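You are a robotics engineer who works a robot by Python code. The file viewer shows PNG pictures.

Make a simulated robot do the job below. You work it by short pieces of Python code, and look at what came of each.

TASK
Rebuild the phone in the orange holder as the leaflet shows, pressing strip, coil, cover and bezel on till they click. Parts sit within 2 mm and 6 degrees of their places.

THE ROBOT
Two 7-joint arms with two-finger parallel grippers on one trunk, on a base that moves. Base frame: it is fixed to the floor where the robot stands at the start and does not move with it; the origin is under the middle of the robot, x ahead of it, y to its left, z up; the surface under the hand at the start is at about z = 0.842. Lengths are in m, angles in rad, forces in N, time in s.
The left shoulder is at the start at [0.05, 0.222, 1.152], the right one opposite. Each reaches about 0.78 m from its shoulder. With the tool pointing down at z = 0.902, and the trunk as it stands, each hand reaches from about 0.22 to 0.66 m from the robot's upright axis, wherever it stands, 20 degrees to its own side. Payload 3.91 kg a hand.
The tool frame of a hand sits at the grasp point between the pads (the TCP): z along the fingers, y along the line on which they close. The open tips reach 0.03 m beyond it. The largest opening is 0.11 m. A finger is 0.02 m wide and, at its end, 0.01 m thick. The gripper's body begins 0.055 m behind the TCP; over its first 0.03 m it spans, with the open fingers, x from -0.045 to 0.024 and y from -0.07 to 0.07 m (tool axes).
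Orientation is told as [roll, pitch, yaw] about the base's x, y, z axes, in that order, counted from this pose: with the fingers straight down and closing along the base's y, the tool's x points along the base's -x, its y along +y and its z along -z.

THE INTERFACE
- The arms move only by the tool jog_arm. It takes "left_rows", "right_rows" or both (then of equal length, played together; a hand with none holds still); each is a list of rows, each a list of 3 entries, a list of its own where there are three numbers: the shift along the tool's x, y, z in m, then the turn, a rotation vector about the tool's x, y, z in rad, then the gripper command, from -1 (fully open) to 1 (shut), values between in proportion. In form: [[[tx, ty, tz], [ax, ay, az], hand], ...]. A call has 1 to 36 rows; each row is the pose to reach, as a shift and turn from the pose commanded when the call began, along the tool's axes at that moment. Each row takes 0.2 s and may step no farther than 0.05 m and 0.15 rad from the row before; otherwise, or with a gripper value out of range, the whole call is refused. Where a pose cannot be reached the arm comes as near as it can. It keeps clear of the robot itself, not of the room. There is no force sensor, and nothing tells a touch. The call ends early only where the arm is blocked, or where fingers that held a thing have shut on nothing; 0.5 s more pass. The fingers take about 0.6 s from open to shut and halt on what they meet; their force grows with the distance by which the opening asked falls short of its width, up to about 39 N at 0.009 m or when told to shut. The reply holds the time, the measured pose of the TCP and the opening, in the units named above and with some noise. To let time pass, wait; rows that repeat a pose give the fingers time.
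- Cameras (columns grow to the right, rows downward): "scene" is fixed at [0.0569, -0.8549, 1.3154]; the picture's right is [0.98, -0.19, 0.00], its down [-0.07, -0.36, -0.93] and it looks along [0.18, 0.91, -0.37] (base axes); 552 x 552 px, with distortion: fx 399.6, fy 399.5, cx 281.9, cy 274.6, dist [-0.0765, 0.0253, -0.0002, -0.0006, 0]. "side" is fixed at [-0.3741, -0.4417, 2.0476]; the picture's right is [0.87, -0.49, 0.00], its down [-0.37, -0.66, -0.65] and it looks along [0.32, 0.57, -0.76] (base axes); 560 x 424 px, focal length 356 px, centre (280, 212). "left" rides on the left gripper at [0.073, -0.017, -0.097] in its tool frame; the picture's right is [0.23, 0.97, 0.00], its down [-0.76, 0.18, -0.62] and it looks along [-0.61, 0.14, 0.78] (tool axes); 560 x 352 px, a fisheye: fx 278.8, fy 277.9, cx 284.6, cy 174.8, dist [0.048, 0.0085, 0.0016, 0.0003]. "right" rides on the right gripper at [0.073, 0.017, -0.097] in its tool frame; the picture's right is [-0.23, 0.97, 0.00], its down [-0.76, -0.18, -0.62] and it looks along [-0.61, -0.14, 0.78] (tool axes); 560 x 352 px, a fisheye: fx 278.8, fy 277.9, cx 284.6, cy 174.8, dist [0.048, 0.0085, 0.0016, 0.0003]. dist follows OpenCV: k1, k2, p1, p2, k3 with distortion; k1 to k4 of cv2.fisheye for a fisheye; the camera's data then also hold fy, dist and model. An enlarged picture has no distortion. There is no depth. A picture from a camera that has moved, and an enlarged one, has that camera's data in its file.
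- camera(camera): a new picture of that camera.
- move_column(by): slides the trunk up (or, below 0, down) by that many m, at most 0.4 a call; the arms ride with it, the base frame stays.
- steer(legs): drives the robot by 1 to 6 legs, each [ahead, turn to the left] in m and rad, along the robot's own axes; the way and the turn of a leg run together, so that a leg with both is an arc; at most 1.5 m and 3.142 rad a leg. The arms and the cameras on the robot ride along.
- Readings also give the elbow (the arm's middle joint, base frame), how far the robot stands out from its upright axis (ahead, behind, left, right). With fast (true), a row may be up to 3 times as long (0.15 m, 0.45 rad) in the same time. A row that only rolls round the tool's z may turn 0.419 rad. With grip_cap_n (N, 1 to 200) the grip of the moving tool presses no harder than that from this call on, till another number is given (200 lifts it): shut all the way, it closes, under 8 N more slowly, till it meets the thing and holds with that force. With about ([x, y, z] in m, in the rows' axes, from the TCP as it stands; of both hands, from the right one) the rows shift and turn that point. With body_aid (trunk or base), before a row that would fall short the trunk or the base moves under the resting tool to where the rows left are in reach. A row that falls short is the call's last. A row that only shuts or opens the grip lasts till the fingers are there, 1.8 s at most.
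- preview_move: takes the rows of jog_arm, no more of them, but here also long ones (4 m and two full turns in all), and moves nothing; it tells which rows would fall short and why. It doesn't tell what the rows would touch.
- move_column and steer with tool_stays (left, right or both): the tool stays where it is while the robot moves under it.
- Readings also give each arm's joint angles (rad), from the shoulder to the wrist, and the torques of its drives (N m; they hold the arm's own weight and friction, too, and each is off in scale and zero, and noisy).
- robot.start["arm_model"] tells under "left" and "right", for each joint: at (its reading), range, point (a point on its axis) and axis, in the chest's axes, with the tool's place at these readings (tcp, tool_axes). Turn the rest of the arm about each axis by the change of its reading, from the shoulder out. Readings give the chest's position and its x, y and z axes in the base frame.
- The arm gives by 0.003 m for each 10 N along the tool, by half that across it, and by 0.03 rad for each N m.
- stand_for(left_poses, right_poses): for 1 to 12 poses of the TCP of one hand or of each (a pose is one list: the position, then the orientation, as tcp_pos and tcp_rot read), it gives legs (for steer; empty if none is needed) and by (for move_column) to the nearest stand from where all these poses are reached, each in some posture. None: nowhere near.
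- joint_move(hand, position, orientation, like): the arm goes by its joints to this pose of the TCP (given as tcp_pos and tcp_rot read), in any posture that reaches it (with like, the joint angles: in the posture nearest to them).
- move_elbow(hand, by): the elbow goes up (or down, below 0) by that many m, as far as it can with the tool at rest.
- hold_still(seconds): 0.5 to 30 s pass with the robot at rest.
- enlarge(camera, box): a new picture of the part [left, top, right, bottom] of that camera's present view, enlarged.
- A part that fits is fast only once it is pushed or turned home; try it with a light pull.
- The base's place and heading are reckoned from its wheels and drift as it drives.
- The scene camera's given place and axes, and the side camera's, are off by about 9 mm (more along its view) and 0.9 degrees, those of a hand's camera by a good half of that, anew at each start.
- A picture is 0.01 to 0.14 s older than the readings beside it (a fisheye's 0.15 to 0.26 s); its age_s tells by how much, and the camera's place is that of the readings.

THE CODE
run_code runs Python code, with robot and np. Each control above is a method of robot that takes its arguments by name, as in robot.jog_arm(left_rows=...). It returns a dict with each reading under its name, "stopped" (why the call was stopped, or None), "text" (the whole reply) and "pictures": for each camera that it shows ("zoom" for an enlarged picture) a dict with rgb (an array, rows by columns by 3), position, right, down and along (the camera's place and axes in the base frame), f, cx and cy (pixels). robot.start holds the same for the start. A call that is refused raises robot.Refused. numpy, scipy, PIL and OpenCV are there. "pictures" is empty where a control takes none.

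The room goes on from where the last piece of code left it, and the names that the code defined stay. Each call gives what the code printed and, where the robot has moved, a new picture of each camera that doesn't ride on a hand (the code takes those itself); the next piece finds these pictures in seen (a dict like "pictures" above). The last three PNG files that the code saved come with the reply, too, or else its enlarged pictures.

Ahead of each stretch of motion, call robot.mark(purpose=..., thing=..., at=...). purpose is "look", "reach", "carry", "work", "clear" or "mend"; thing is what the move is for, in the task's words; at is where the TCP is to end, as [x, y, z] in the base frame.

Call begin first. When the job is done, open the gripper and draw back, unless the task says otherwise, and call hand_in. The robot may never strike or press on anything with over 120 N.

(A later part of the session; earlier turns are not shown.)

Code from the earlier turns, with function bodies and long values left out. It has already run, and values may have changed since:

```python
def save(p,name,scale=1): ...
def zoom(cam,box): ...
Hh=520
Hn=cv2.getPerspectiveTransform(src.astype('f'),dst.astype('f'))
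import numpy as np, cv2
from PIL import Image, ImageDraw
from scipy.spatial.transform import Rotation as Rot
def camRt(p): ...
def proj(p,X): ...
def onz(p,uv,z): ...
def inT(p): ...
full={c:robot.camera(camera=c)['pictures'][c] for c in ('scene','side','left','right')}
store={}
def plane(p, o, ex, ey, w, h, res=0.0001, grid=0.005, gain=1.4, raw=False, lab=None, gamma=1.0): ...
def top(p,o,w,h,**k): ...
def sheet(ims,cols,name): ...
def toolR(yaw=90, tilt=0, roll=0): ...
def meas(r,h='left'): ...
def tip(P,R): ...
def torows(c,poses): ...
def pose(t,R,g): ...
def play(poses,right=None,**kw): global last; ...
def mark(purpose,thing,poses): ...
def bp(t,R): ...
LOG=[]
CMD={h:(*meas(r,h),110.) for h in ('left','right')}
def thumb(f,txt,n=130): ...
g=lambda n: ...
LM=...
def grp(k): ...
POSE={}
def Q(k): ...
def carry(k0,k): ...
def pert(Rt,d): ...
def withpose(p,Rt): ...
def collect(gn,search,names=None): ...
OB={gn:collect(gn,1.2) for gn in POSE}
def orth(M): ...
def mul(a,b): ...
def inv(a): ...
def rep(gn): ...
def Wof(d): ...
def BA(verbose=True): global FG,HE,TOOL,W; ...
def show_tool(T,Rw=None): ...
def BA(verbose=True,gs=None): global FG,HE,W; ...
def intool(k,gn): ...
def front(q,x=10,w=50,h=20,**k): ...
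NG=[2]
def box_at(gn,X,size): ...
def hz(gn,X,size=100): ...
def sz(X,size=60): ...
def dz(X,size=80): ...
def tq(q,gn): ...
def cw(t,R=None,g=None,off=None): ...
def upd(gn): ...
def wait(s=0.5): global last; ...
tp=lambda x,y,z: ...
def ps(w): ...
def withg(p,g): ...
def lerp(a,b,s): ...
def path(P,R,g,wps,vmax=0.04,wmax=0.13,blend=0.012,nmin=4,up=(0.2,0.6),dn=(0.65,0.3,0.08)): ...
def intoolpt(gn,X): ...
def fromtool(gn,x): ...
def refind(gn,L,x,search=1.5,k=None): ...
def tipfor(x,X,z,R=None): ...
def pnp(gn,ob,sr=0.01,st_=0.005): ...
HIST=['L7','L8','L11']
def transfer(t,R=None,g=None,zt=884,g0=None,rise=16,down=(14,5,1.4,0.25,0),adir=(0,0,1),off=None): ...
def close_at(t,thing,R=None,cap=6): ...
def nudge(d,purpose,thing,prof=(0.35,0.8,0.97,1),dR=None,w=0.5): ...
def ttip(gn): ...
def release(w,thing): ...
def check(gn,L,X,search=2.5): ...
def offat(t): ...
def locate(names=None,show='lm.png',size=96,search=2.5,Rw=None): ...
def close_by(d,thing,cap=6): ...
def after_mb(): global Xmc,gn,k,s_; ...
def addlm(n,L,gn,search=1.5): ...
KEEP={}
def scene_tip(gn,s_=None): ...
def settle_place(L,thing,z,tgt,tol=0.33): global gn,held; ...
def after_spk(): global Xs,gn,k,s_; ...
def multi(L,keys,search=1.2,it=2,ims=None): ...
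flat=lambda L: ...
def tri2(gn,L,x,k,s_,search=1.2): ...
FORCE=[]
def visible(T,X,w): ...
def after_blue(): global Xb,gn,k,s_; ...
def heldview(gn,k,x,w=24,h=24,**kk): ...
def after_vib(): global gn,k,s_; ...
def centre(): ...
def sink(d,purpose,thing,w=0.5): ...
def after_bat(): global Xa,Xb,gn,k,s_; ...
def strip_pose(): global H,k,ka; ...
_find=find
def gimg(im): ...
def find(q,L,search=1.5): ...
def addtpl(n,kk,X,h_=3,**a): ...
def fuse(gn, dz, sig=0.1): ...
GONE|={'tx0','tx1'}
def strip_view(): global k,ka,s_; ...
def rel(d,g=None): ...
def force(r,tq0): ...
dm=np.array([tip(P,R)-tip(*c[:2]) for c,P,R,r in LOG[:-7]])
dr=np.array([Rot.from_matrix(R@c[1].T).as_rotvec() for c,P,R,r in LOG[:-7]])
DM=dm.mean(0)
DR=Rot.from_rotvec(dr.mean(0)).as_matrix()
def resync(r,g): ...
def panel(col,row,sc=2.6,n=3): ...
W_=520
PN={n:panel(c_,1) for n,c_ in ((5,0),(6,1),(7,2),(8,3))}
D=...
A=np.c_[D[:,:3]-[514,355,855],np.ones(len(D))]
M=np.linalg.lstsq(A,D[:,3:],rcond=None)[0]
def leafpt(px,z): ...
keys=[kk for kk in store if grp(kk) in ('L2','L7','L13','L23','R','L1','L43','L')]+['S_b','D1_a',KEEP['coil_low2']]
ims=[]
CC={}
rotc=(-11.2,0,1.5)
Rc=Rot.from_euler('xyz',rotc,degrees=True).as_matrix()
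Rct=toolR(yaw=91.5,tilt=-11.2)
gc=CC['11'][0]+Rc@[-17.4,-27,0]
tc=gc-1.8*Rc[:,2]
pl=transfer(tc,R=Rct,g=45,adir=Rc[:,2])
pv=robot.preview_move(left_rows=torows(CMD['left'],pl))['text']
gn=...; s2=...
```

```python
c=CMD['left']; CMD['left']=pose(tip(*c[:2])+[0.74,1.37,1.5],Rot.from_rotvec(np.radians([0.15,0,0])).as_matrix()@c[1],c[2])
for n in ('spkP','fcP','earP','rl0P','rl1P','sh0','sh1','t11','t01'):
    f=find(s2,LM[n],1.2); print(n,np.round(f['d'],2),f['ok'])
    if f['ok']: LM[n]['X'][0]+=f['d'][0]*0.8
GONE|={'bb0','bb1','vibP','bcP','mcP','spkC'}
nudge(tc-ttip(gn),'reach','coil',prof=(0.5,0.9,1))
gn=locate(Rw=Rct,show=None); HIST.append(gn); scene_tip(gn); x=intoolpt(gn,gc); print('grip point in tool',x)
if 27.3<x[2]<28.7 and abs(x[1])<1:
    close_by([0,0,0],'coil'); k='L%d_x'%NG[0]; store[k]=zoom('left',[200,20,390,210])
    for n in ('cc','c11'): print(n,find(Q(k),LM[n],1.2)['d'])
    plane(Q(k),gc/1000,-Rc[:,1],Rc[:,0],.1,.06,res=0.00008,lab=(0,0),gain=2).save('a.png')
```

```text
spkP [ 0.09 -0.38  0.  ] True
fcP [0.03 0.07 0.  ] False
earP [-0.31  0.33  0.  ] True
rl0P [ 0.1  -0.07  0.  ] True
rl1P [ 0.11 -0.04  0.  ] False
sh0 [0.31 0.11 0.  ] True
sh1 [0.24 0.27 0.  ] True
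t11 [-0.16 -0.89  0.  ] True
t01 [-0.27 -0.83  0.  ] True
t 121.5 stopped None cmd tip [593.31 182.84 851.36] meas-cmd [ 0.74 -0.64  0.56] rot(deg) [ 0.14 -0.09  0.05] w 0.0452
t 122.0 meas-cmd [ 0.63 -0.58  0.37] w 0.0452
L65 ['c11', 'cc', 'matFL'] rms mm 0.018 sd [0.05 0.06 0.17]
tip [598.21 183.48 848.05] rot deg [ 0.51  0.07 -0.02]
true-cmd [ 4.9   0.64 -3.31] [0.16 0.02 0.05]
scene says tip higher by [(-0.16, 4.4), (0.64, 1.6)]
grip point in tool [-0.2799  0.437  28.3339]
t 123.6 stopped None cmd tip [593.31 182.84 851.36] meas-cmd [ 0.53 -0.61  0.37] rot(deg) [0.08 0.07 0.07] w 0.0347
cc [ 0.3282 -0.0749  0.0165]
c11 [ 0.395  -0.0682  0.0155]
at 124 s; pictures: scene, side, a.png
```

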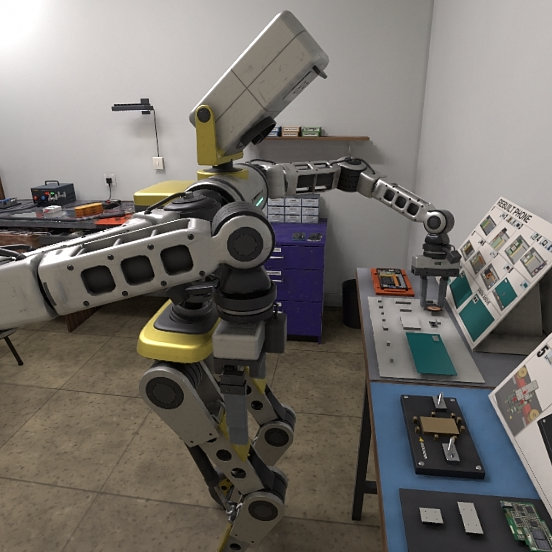

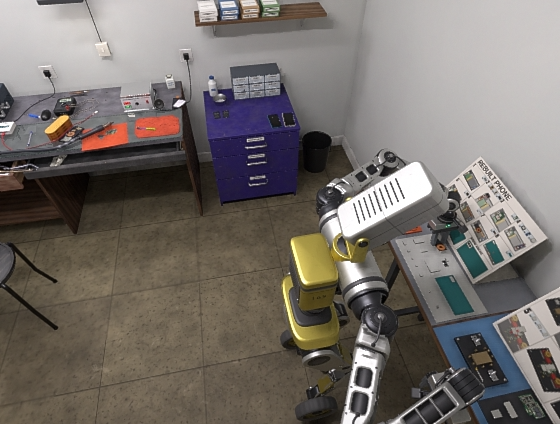

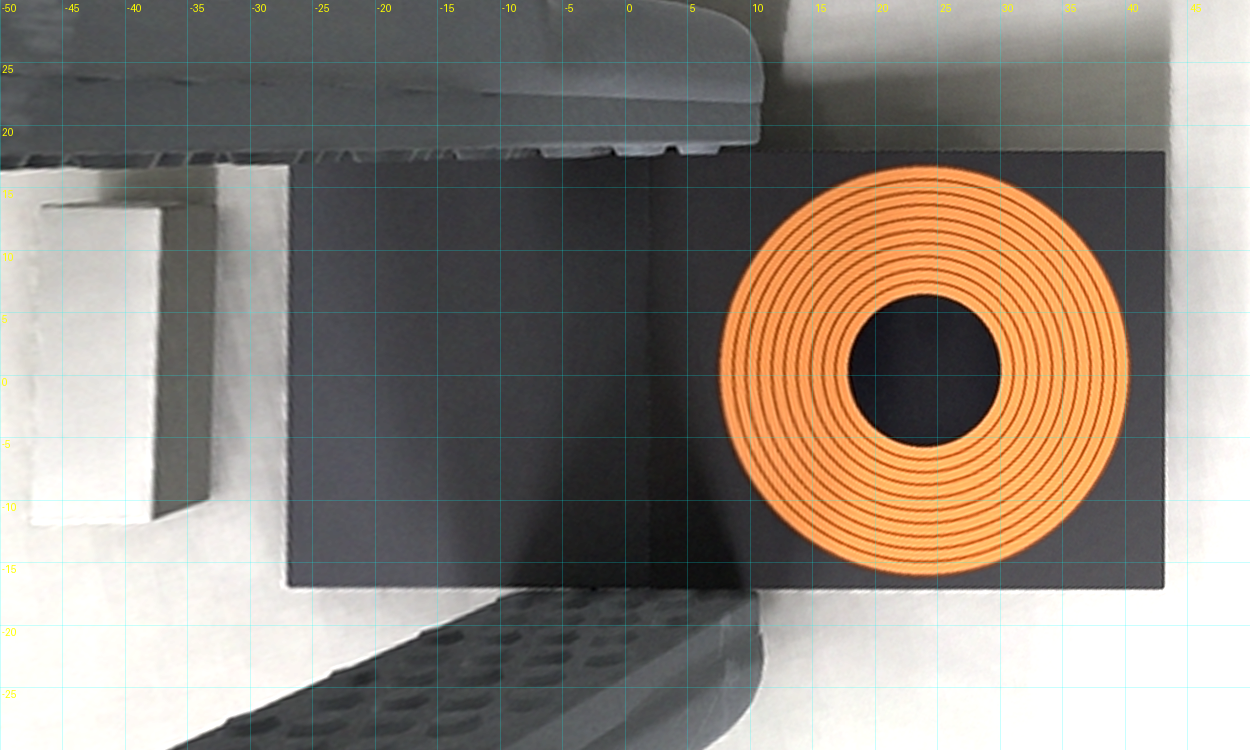

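```python
import inspect
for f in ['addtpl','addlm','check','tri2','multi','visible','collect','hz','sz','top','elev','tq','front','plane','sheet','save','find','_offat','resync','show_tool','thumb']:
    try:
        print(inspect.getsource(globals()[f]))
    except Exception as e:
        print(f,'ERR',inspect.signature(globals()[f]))
print(GONE, list(LM))
a=robot.camera(camera='left')['pictures']['left']['rgb']; b=robot.camera(camera='scene')['pictures']['scene']['rgb']
from PIL import Image
Image.fromarray(a).resize((1120,704)).save('a.png'); Image.fromarray(b).resize((1104,1104)).save('b.png')
```

```text
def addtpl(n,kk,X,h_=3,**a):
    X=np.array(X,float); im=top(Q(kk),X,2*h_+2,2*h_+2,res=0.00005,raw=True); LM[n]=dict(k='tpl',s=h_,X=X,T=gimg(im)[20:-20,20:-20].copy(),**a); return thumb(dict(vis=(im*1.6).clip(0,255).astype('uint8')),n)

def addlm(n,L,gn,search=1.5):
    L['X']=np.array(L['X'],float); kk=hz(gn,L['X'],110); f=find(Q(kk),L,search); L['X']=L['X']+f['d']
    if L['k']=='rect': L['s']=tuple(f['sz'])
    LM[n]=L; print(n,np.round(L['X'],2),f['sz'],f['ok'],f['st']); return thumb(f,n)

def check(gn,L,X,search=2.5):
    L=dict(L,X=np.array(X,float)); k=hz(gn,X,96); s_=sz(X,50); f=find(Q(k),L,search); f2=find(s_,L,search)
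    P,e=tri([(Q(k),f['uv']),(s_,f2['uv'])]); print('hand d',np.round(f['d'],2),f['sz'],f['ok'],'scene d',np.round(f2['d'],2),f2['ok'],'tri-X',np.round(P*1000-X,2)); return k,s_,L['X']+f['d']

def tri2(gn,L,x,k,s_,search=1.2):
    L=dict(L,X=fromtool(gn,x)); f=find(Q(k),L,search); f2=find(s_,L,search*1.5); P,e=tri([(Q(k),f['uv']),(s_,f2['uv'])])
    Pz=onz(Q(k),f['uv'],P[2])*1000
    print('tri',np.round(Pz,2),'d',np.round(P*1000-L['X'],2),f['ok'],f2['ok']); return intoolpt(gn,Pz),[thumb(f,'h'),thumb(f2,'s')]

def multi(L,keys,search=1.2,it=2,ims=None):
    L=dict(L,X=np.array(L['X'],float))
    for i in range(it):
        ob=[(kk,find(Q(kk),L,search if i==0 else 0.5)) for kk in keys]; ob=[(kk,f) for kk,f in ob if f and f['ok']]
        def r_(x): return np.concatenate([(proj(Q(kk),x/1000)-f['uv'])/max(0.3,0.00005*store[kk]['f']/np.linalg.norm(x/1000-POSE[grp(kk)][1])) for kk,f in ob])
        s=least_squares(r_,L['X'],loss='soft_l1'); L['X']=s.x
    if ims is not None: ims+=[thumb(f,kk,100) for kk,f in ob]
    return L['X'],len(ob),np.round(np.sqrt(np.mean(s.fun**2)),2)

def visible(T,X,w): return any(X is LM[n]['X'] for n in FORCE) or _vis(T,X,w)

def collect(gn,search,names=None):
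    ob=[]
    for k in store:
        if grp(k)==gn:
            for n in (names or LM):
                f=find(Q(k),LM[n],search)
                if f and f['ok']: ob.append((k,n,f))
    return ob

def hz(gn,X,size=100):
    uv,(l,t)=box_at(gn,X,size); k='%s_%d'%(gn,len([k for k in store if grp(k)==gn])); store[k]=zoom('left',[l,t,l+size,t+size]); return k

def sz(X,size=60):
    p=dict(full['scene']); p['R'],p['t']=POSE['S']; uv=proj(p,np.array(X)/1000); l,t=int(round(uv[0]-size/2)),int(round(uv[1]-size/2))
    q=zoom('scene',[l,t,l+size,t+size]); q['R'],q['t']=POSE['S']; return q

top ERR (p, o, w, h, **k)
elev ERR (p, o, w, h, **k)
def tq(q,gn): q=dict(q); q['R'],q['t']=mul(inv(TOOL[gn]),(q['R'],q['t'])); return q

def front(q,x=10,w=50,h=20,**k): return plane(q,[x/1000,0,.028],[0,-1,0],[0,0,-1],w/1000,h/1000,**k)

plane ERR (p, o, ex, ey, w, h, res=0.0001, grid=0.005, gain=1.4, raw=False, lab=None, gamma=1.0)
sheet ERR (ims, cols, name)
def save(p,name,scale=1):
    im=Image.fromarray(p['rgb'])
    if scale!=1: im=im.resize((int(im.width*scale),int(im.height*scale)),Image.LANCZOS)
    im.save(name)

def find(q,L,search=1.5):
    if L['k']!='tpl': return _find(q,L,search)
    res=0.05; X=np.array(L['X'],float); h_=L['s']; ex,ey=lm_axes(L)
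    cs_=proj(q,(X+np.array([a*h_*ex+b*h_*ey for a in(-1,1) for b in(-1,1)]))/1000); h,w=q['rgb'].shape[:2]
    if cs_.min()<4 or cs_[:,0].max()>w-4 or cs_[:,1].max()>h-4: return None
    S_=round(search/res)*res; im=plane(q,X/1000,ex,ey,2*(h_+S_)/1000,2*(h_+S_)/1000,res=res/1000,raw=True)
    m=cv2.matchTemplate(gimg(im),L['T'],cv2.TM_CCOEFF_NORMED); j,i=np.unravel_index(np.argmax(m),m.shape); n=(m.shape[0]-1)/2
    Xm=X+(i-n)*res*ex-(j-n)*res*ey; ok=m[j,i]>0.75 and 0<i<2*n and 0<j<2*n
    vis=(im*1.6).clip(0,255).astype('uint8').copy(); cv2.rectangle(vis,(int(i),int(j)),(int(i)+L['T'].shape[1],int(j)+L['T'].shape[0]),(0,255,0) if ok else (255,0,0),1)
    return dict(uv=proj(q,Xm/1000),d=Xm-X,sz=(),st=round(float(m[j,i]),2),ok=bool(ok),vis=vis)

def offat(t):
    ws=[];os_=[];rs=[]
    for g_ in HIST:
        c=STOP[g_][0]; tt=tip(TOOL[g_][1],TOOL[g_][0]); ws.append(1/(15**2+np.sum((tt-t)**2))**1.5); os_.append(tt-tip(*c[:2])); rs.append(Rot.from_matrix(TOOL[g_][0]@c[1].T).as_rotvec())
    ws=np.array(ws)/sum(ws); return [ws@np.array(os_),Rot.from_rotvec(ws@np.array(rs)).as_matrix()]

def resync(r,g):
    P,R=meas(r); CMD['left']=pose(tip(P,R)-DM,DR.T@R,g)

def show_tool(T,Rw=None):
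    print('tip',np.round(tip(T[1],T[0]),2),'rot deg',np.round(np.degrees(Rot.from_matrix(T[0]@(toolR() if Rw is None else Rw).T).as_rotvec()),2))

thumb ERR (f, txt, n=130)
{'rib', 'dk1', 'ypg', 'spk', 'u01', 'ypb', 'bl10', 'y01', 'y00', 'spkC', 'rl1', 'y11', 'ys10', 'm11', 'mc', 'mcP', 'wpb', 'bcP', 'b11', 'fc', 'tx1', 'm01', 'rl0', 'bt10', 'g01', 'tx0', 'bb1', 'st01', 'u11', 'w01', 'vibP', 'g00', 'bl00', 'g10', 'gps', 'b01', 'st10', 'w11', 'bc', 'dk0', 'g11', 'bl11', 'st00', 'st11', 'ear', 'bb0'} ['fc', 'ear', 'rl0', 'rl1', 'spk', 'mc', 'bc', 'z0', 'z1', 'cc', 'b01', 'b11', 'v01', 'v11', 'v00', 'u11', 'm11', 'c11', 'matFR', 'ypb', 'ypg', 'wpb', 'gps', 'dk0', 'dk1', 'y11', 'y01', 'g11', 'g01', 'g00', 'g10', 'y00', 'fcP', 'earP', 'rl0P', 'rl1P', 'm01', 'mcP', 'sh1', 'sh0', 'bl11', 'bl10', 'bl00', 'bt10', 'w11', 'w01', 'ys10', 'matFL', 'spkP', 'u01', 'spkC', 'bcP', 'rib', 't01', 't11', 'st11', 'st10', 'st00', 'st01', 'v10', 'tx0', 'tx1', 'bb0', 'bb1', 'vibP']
at 124 s; pictures: a.png, b.png
```

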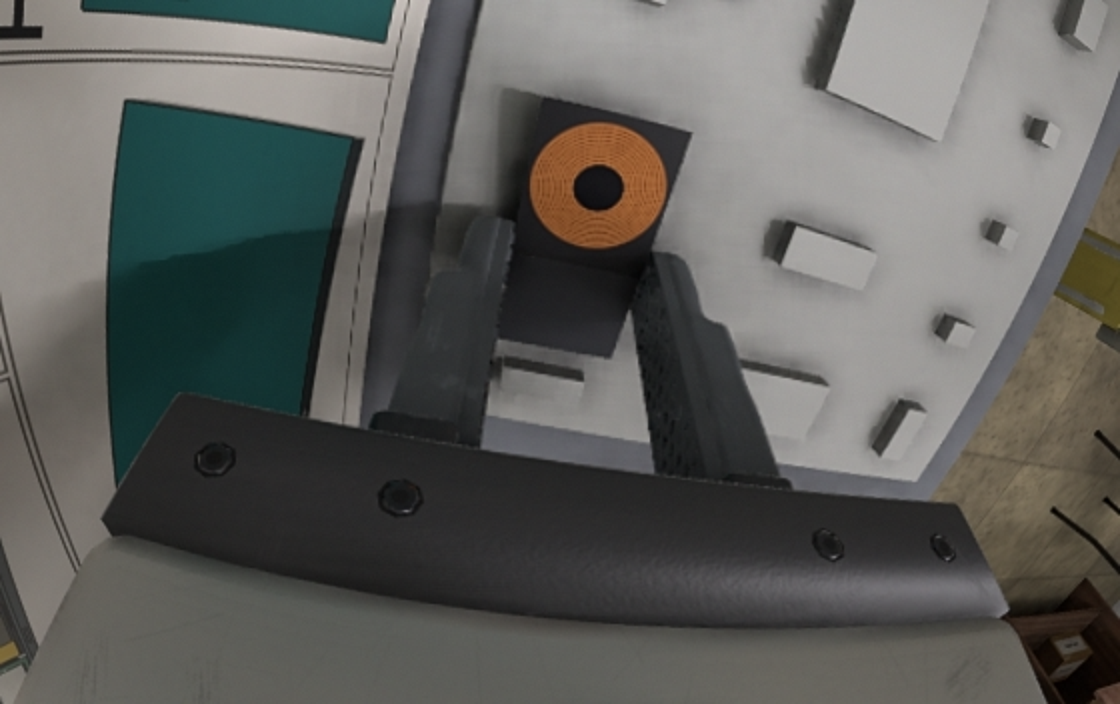

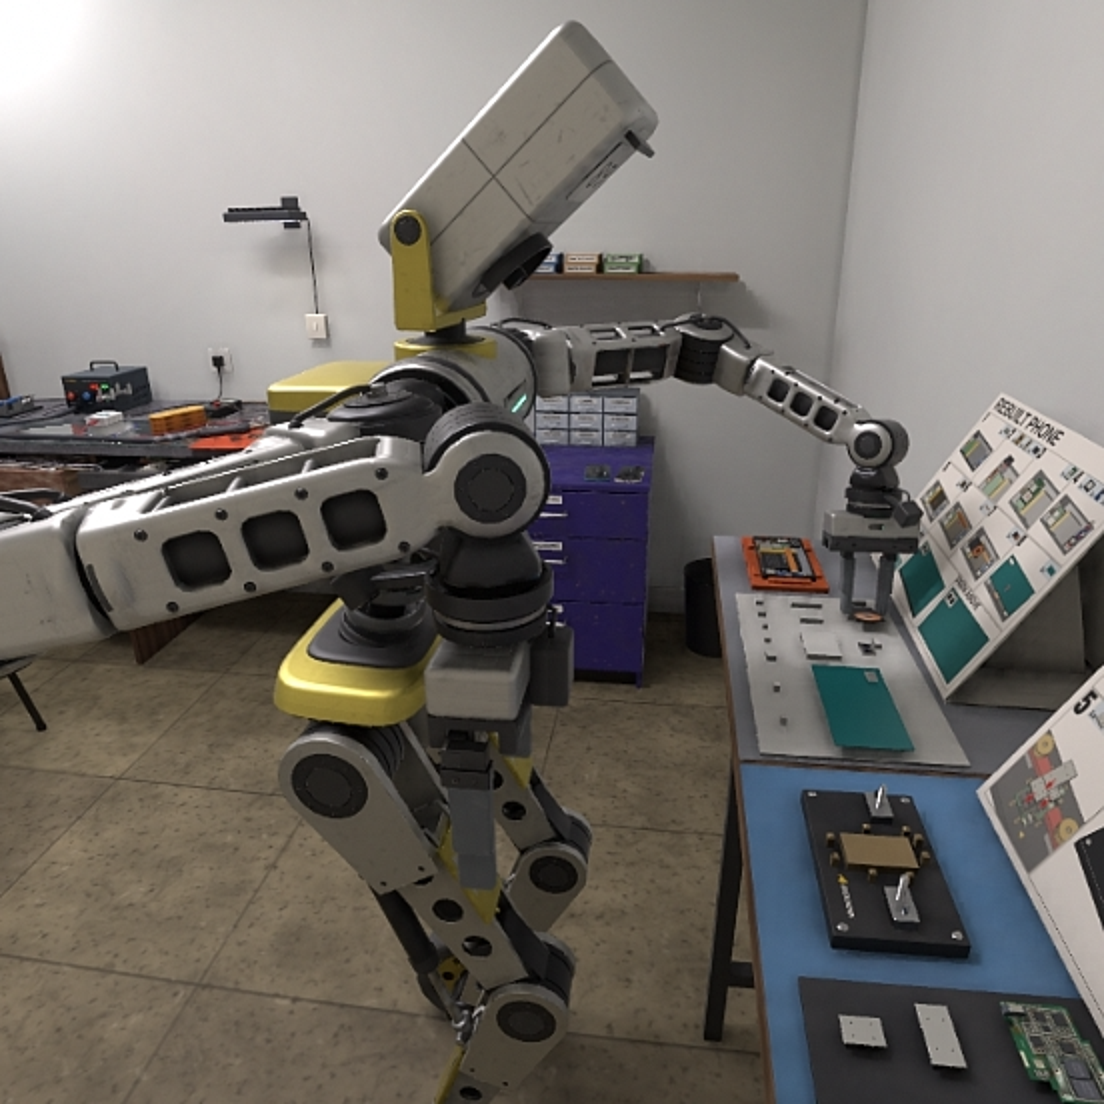

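```python
z1=robot.enlarge(camera='scene',box=[440,190,552,350])['pictures']['zoom']
Image.fromarray(z1['rgb']).resize((int(z1['rgb'].shape[1]*2),int(z1['rgb'].shape[0]*2)),Image.LANCZOS).save('a.png')
z1=robot.enlarge(camera='scene',box=[465,255,525,315])['pictures']['zoom']
Image.fromarray(z1['rgb']).resize((int(z1['rgb'].shape[1]*1.8),int(z1['rgb'].shape[0]*1.8)),Image.LANCZOS).save('b.png')
print(LM['cc'], gn, list(KEEP))
held=intoolpt(gn,LM['cc']['X']+[0.33,-0.07,0.02]); print(held, gc)
print(LM['c11'])
```

```text
{'k': 'circ', 's': 6.2, 'X': array([598.4279, 160.5901, 854.5194]), 'rot': (-11.2, 0, 1.5)} L65 ['win', 'bez', 'b00', 'b10', 'coil_low', 'coil_low2', 'bez_low', 'win2', 'bez2', 'cov_n', 'cov_n0']
[23.7706  0.0509 27.8799] [597.7584 184.0516 849.6351]
{'k': 'cor', 's': (-1, -1), 'X': array([614.5344, 210.9977, 844.3567]), 'rot': (-11.2, 0, 1.5)}
at 124 s; pictures: a.png, b.png
```

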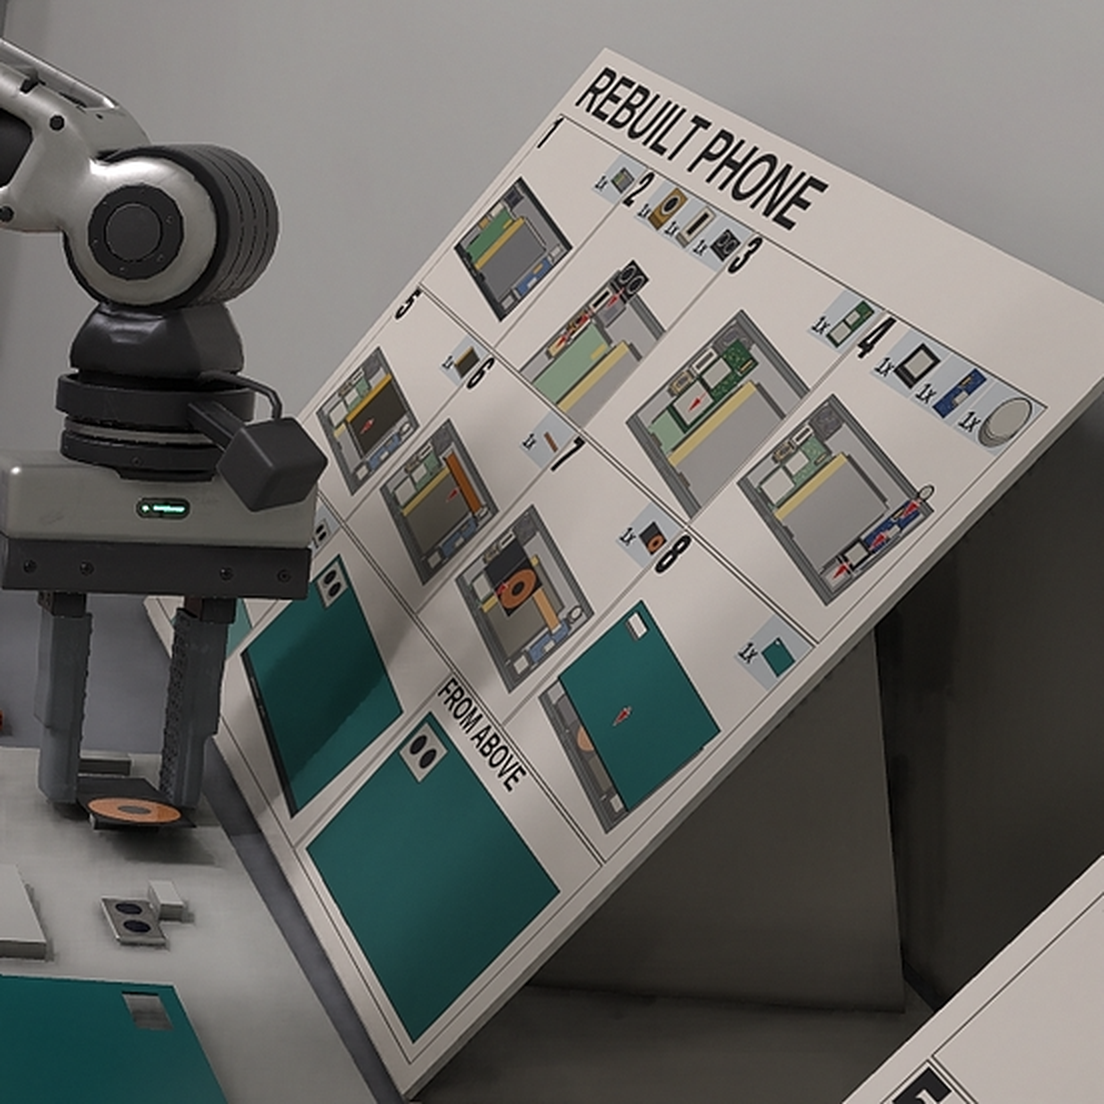

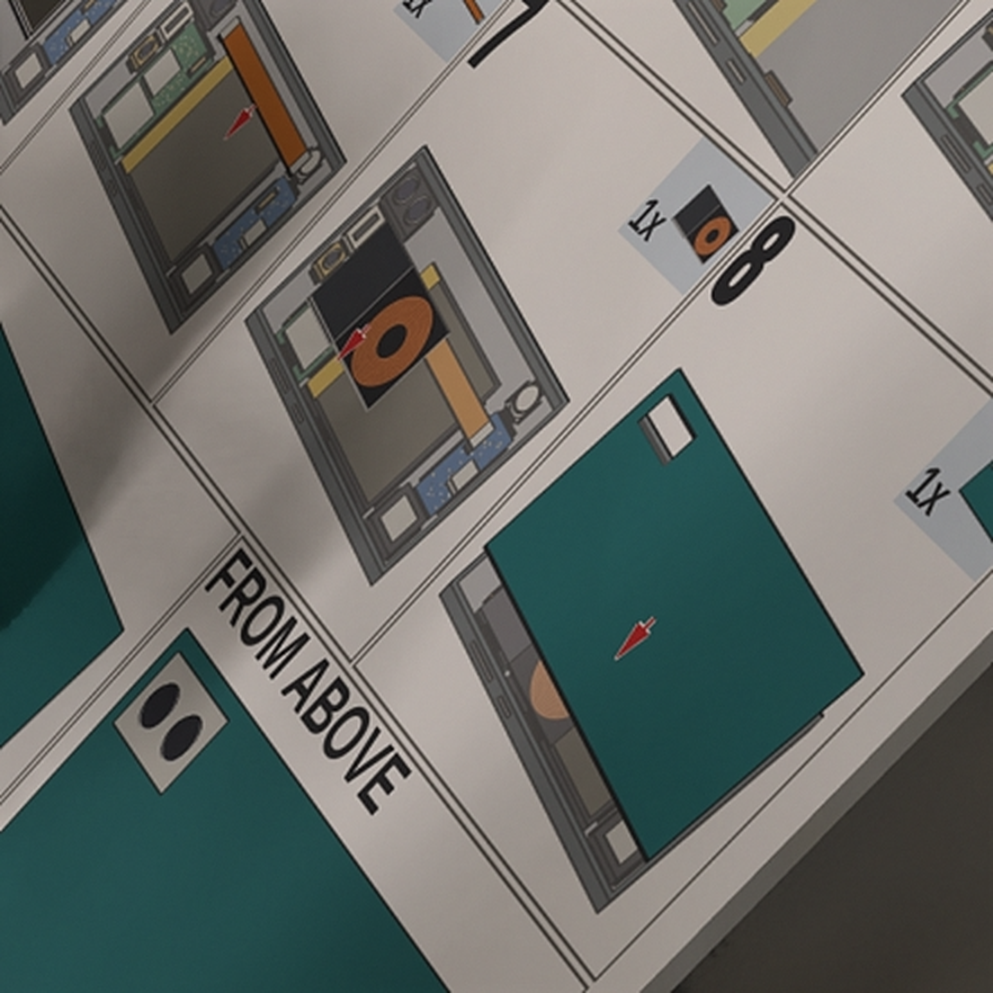

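```python
GONE|={'cc','c11'}
Lc=flat(LM['cc']); tgt=np.array([498.87+0.13,363-0.15]); Rc=toolR(tilt=0.5)
t_=tipfor(held,tgt,862.5,Rc); print(t_)
pl=transfer(t_,Rc,zt=884,rise=18,down=(8,3,1,0.2,0))
for p in pl: print(np.round(tip(*p[:2]),1),p[2])
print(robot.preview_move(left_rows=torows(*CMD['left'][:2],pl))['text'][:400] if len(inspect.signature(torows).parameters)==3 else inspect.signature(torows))
```

```text
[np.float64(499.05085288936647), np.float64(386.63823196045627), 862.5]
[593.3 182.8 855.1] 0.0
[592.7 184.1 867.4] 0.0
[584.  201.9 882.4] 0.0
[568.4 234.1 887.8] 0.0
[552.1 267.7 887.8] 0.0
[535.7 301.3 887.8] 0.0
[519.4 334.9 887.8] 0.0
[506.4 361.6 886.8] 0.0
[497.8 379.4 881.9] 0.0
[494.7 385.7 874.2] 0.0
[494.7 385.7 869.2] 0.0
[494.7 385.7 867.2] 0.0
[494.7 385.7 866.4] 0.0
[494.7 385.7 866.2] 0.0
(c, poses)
at 124 s; pictures: none, as the robot has not moved
```

```python
print(robot.preview_move(left_rows=torows(CMD['left'],pl))['text'][:300])
mark('carry','coil',pl); play(pl); wait(0.5)
gn=locate(Rw=Rc); HIST.append(gn); s_=scene_tip(gn)
held,k,f=refind(gn,Lc,held,2.0); print(held, fromtool(gn,held)[:2]-tgt)
s2=sz([499,380,858],50); save(s2,'b.png',2); save(full['left'],'a.png',2)
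```

```text
every row is in reach
t 126.5 stopped None cmd tip [494.73 385.69 866.23] meas-cmd [-1.45  0.03 -0.53] rot(deg) [-0.07  0.06 -0.01] w 0.0347
t 127.0 meas-cmd [-1.45  0.03 -0.33] w 0.0347
L66 ['fcP', 't11'] rms mm 0.013 sd [0.06 0.1  0.17]
tip [498.3  387.74 860.13] rot deg [ 0.02 -0.12  0.33]
true-cmd [ 3.57  2.05 -6.1 ] [-0.18 -0.17  0.4 ]
scene says tip higher by [(0.94, 2.9), (0.96, 11.3)]
held [498.39 363.97 862.04] moved [0.   0.02 0.  ] [6.13] True
[23.7544  0.0505 27.8801] [-0.6146  1.1183]
at 127 s; pictures: scene, side, lm.png, b.png, a.png
```

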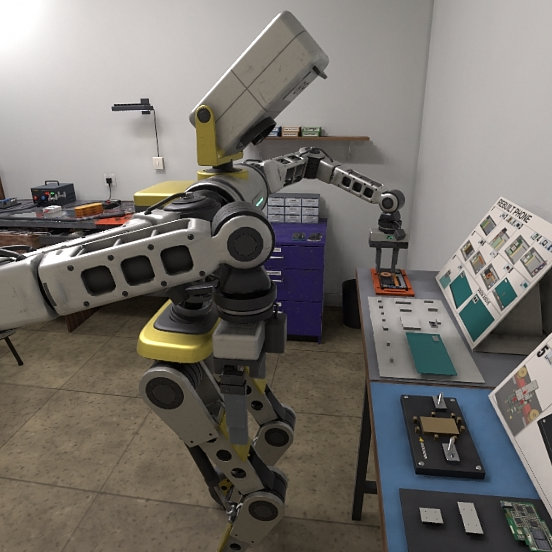

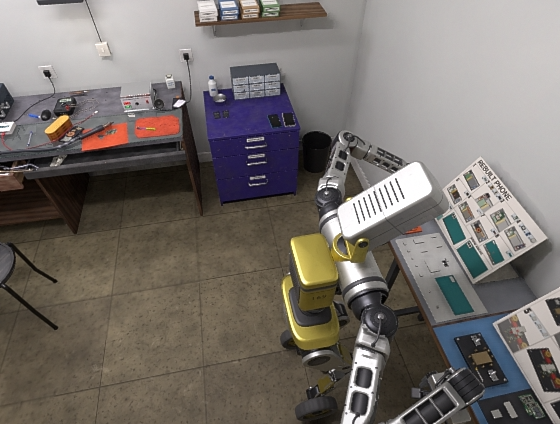

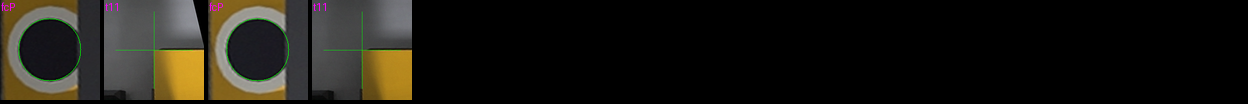

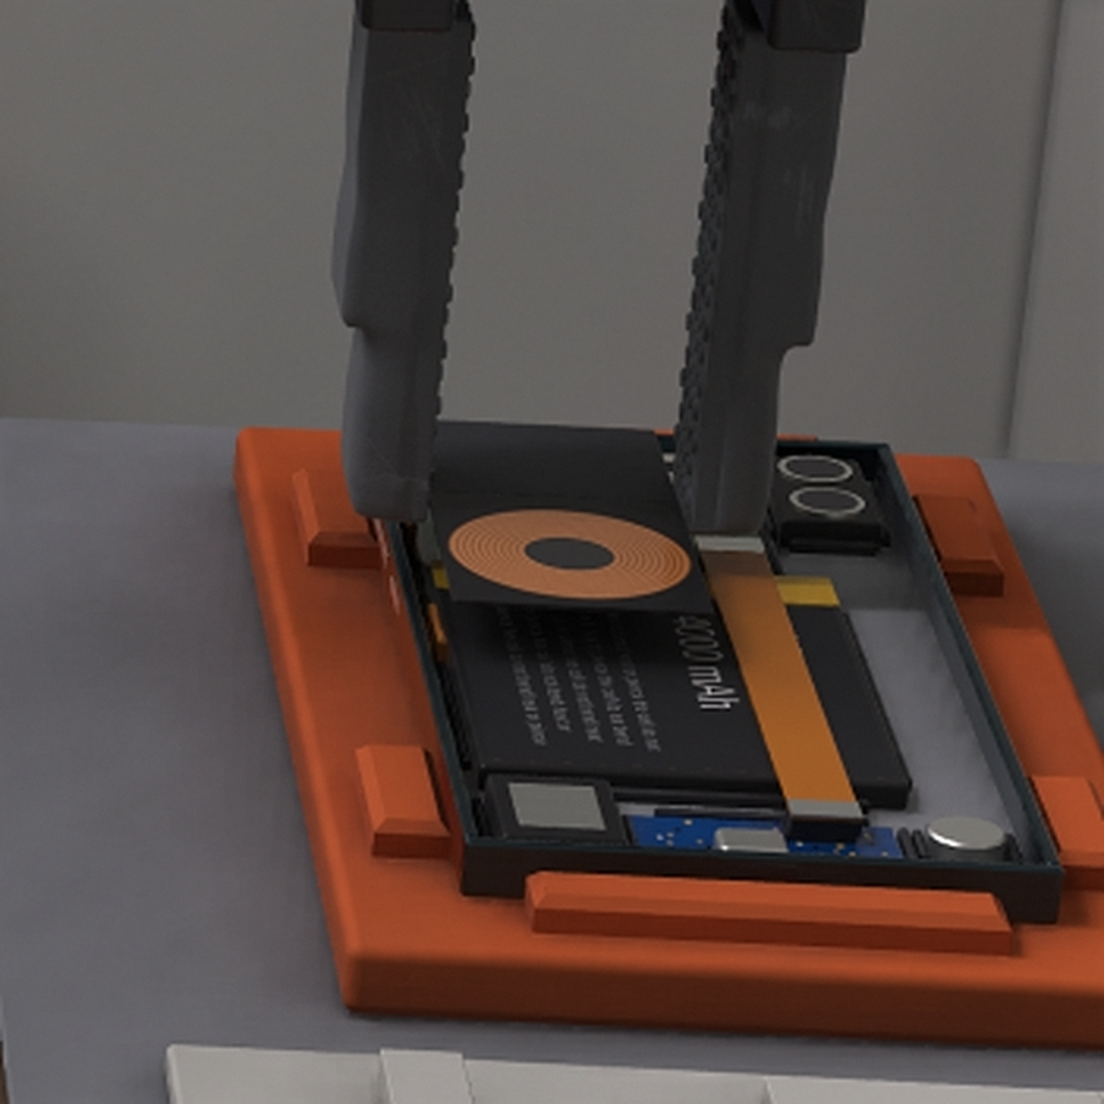

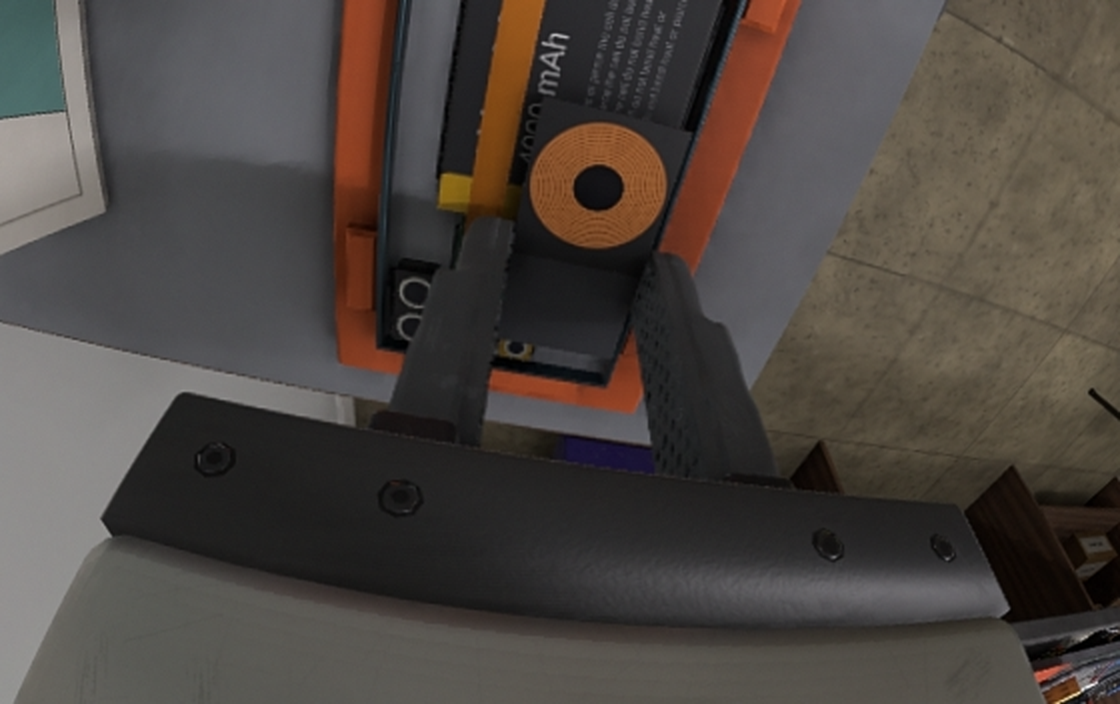

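```python
for g_ in list(TOOL)[-12:]:
    print(g_,np.round(ttip(g_),1),len([k_ for k_ in store if grp(k_)==g_]), sorted({o[1] for o in OB.get(g_,[])}))
for n in ['t01','t11','tx0','tx1','bb0','bb1','st00','st01','st10','st11','fcP','rl0P','rl1P','spkP','vibP','earP']: print(n,{a:(np.round(b,2) if a=='X' else b) for a,b in LM[n].items() if a!='T'})
q=inT(full['left']); q['R'],q['t']=POSE[gn]
im=top(q,[515,380,853],130,150,res=0.00013); print(type(im)); (im if isinstance(im,Image.Image) else Image.fromarray(im)).save('a.png')
```

```text
L55 [468.3 -58.9 849. ] 6 ['st00', 'st01', 'st10']
L56 [524.9 341.4 862.6] 4 ['spkC', 'spkP']
L57 [524.3 341.7 861.4] 8 ['bb0', 'bb1', 'spkC', 'spkP']
L58 [525.2 341.4 855.6] 6 ['bb0', 'bb1', 'spkC', 'spkP']
L59 [524.8 341.5 855. ] 5 ['bb0', 'bb1', 'spkC', 'spkP']
L60 [524.6 342.2 855.1] 6 ['bb0', 'bb1', 'sh1', 'spkC', 'spkP']
L61 [524.8 340.6 855.8] 5 ['bb0', 'bb1', 'spkC', 'spkP', 't01', 'vibP']
L62 [524.2 342.6 854.9] 6 ['bb0', 'bb1', 'sh1', 'spkC', 'spkP']
L63 [524.2 342.6 854.9] 6 ['bb0', 'bb1', 'spkC', 'spkP', 'vibP']
L64 [598.6 185.5 849.5] 4 ['c11', 'cc', 'matFL']
L65 [598.2 183.5 848. ] 4 ['c11', 'cc', 'matFL']
L66 [498.3 387.7 860.1] 5 ['fcP', 't11']
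t01 {'k': 'cor', 's': (1, -1), 'X': array([481.51, 381.2 , 854.6 ]), 'ch': (1.5, 0, -1.5), 'sg': 1}
t11 {'k': 'cor', 's': (-1, -1), 'X': array([536.8 , 381.34, 854.6 ]), 'ch': (1.5, 0, -1.5), 'sg': 1}
tx0 {'k': 'tpl', 's': 3, 'X': array([489.  , 320.  , 854.55])}
tx1 {'k': 'tpl', 's': 3, 'X': array([502.  , 320.  , 854.55])}
bb0 {'k': 'tpl', 's': 3, 'X': array([506.  , 293.  , 851.35])}
bb1 {'k': 'tpl', 's': 3, 'X': array([532.  , 284.5 , 851.35])}
st00 {'k': 'cor', 's': (1, 1), 'X': array([ 459.61, -101.99,  855.41]), 'rot': (-6.21, 0, -5.4), 'len': 4, 'ch': (1.5, 0, -1.5), 'sg': 1}
st01 {'k': 'cor', 's': (1, -1), 'X': array([468.02, -13.03, 845.68]), 'rot': (-6.21, 0, -5.4), 'len': 4, 'ch': (1.5, 0, -1.5), 'sg': 1}
st10 {'k': 'cor', 's': (-1, 1), 'X': array([ 468.68, -102.87,  855.41]), 'rot': (-6.21, 0, -5.4), 'len': 4, 'ch': (1.5, 0, -1.5), 'sg': 1}
st11 {'k': 'cor', 's': (-1, -1), 'X': array([477.09, -13.89, 845.68]), 'rot': (-6.21, 0, -5.4), 'len': 4, 'ch': (1.5, 0, -1.5), 'sg': 1}
fcP {'k': 'circ', 's': 2.64, 'X': array([508.25, 422.78, 855.  ])}
rl0P {'k': 'circ', 's': 4.24, 'X': array([540.13, 408.62, 855.57])}
rl1P {'k': 'circ', 's': 4.24, 'X': array([540.04, 421.6 , 855.57])}
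spkP {'k': 'rect', 's': (11, 14.1), 'X': array([489.56, 292.3 , 855.2 ])}
vibP {'k': 'circ', 's': np.float64(4.78), 'X': array([543.3 , 293.25, 854.1 ]), 'w': 2}
earP {'k': 'rect', 's': (10, 4), 'X': array([523.25, 422.68, 854.3 ])}
<class 'PIL.Image.Image'>
at 127 s; pictures: a.png
```

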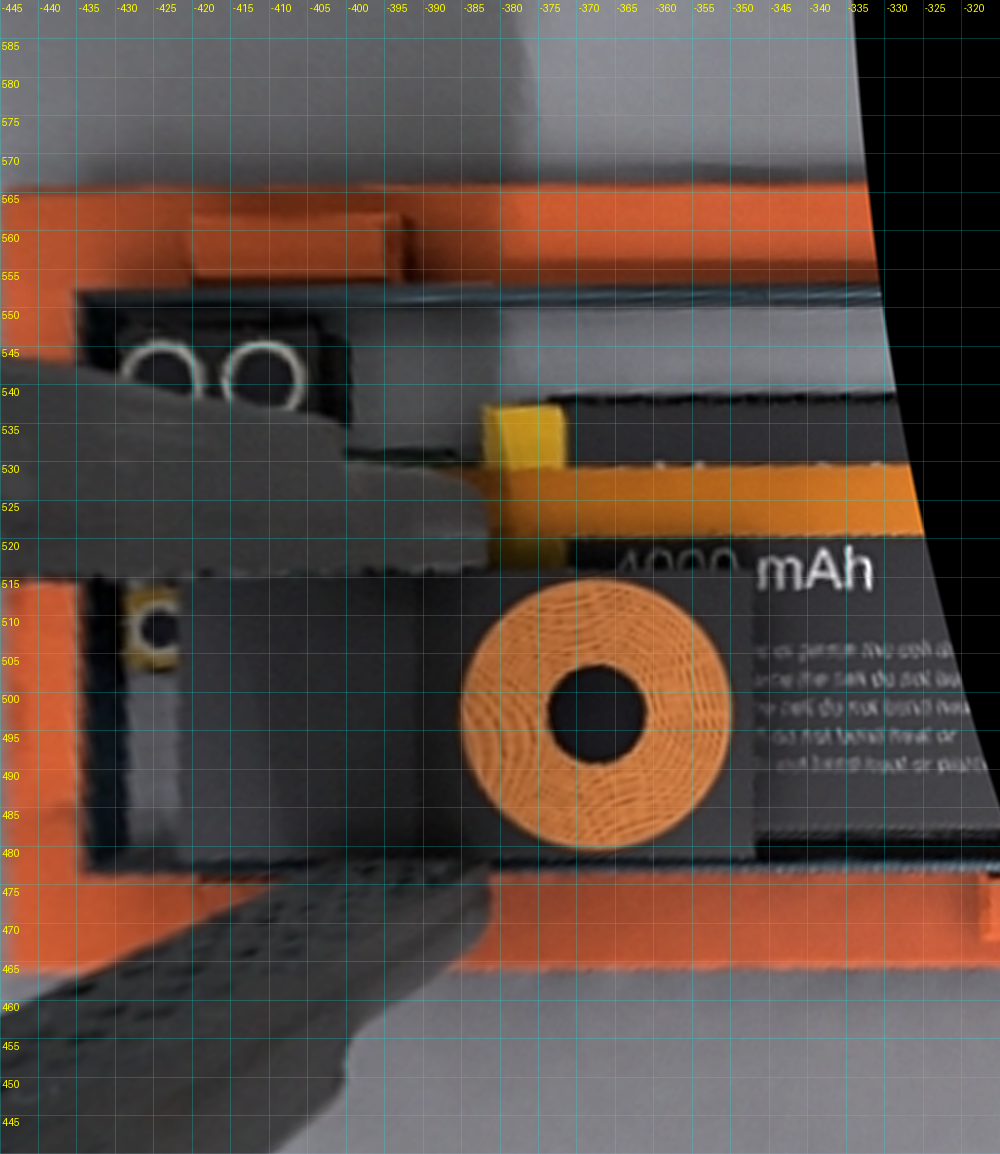

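```python
HIST.pop()
FORCE[:]=['rl0P','rl1P']
gn=locate(names=['fcP','rl0P','rl1P'],Rw=Rc); s_=scene_tip(gn)
gn=locate(names=['fcP','rl0P','rl1P','t11'],Rw=Rc); s_=scene_tip(gn,s_)
for k_,n,f in OB[gn]: print(n,np.round(find(Q(k_),LM[n],0.5)['d'],2),f['sz'])
held,k,f=refind(gn,Lc,held,1.0)
h2,ims=tri2(gn,Lc,held,k,s2); print(h2)
```

```text
L67 ['fcP'] rms mm 0.001 sd [0.11 1.04 1.26]
tip [498.14 386.96 861.14] rot deg [ 0.03 -0.11 -0.01]
true-cmd [ 3.41  1.27 -5.09] [-0.17 -0.16  0.06]
scene says tip higher by [(0.28, 3.2), (0.31, 11.4)]
L68 ['fcP', 't11'] rms mm 0.018 sd [0.06 0.12 0.21]
tip [498.3  387.72 860.2 ] rot deg [ 0.01 -0.12  0.3 ]
true-cmd [ 3.57  2.03 -6.03] [-0.19 -0.17  0.37]
scene says tip higher by [(0.94, 3.0), (0.91, 11.3)]
fcP [0.02 0.03 0.  ] [2.61]
t11 [-0.01 -0.01  0.  ] []
t11 [-0.02 -0.01  0.  ] []
held [498.39 363.94 862.1 ] moved [ 0.02 -0.01  0.  ] [6.12] True
tri [498.54 363.55 863.1 ] d [-0.   -0.34  1.  ] True True
[24.152  -0.1224 26.8755]
at 127 s; pictures: lm.png
```

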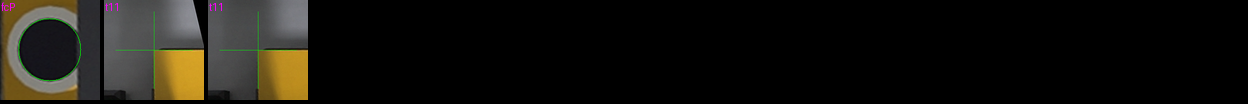

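```python
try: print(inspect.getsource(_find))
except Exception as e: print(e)
ims=[]
for n in ['rl0P','rl1P','fcP']:
    kk=hz(gn,LM[n]['X'],96); f=find(Q(kk),LM[n],1.5); print(n,f['d'],f['sz'],f['ok'],f['st']); ims.append(thumb(f,n,300))
sheet(ims,3,'a.png')
```

```text
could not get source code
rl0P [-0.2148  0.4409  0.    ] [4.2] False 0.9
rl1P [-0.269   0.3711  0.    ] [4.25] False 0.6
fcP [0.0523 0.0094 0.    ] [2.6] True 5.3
at 127 s; pictures: a.png
```

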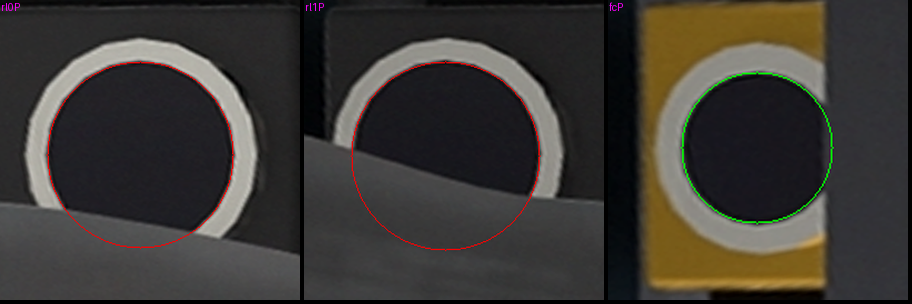

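```python
def extra(gn,names,search=1.2):
    for n in names:
        kk=hz(gn,LM[n]['X'],96); f=find(Q(kk),LM[n],search); OB[gn].append((kk,n,f))
def resid(gn):
    for k_,n,f in OB[gn]: print(' ',n,np.round(onz(Q(k_),f['uv'],LM[n]['X'][2]/1000)*1000-LM[n]['X'],2)[:2],end='')
    print()
LM['t11']['w']=6
for n in ['fcP','rl0P','rl1P']: LM[n]['w']=3
extra(gn,['rl0P','rl1P']); fuse(gn,0.92); resid(gn); scene_tip(gn,s_)
ims=[]
for X in ([550,430,855.9],[480,430,855.9],[552,360,855.9],[477,340,855.9]):
    kk=hz(gn,X,70); ims.append(top(Q(kk),X,16,16,res=0.00003,grid=0.002,gain=2.2))
sheet(ims,2,'a.png')
print(fromtool(gn,held)[:2]-tgt)
```

```text
tip [498.17 386.76 861.46] rot deg [ 0.51 -0.1  -0.02]
  fcP [0.02 0.04]  t11 [ 0.02 -0.57]  t11 [ 0.01 -0.57]  rl0P [0.   0.13]  rl1P [-0.02  0.19]
scene says tip higher by [(0.09, 3.1), (0.07, 11.3)]
[-0.8654  0.1236]
at 127 s; pictures: a.png
```

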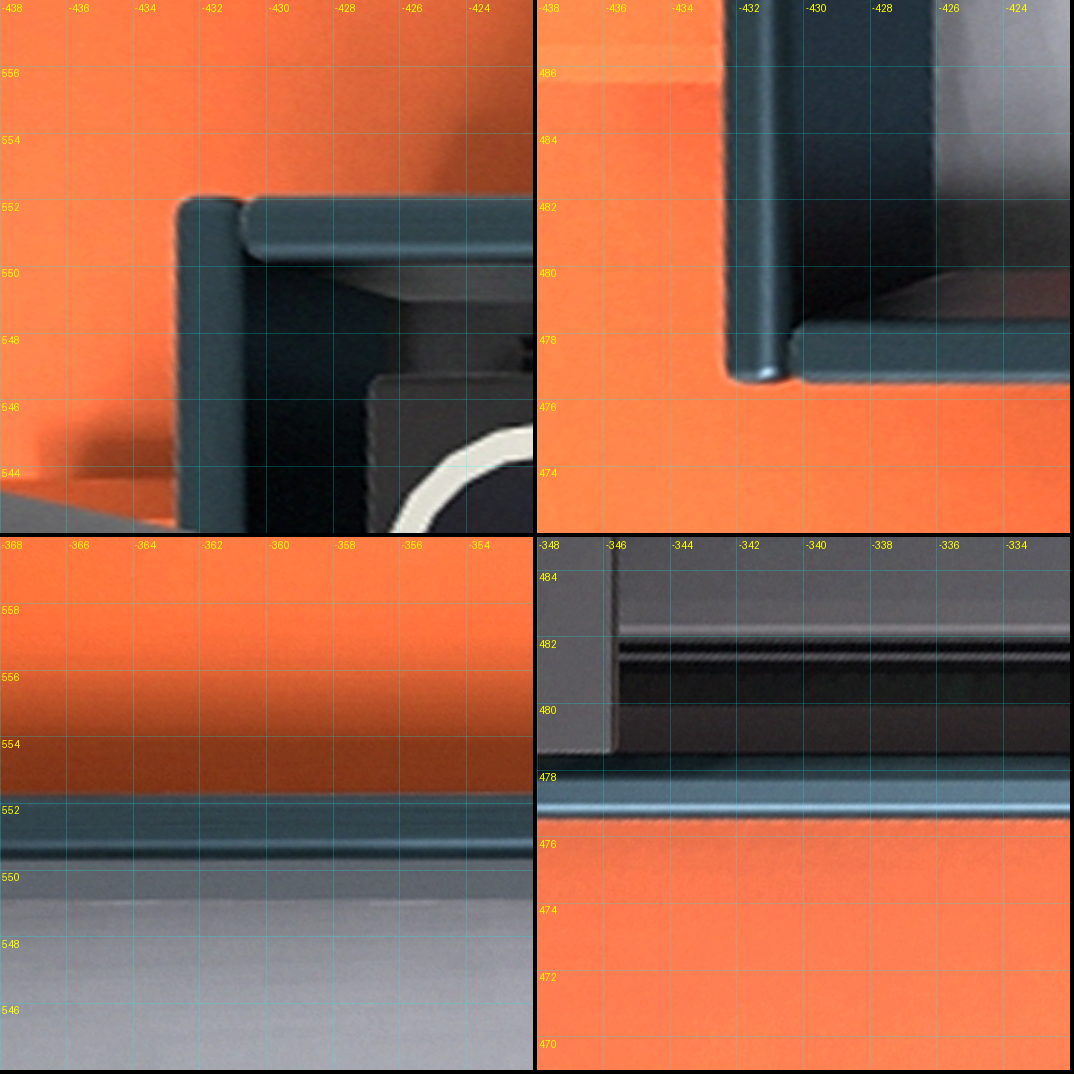

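```python
HIST.append(gn); FORCE[:]=[]
ims=[addtpl('f11',hz(gn,[551,431,855.9],96),[551,431,855.75],3),addtpl('f01',hz(gn,[478,431,855.9],96),[478,431,855.75],3),
     addtpl('mAh',hz(gn,[516,334,854.55],96),[516,334,854.55],3)]
LM['t11']['X']=LM['t11']['X']+[0.02,-0.57,0]; LM['t11']['w']=1
for n in ['fcP','rl0P','rl1P']: LM[n]['w']=1
LM['rl0P']['X']=LM['rl0P']['X']+[0,0.13,0]; LM['rl1P']['X']=LM['rl1P']['X']+[0,0.17,0]
sheet(ims,3,'lm.png')
KEEP['hb11']=hz(gn,[558,406,853],96); KEEP['hb00']=hz(gn,[472,317,853],96)
sheet([top(Q(KEEP['hb11']),[558,406,853],40,26,res=0.00005,grid=0.005,gain=1.8),top(Q(KEEP['hb00']),[472,320,853],40,26,res=0.00005,gain=1.3)],1,'a.png')
```

```text
at 127 s; pictures: lm.png, a.png
```

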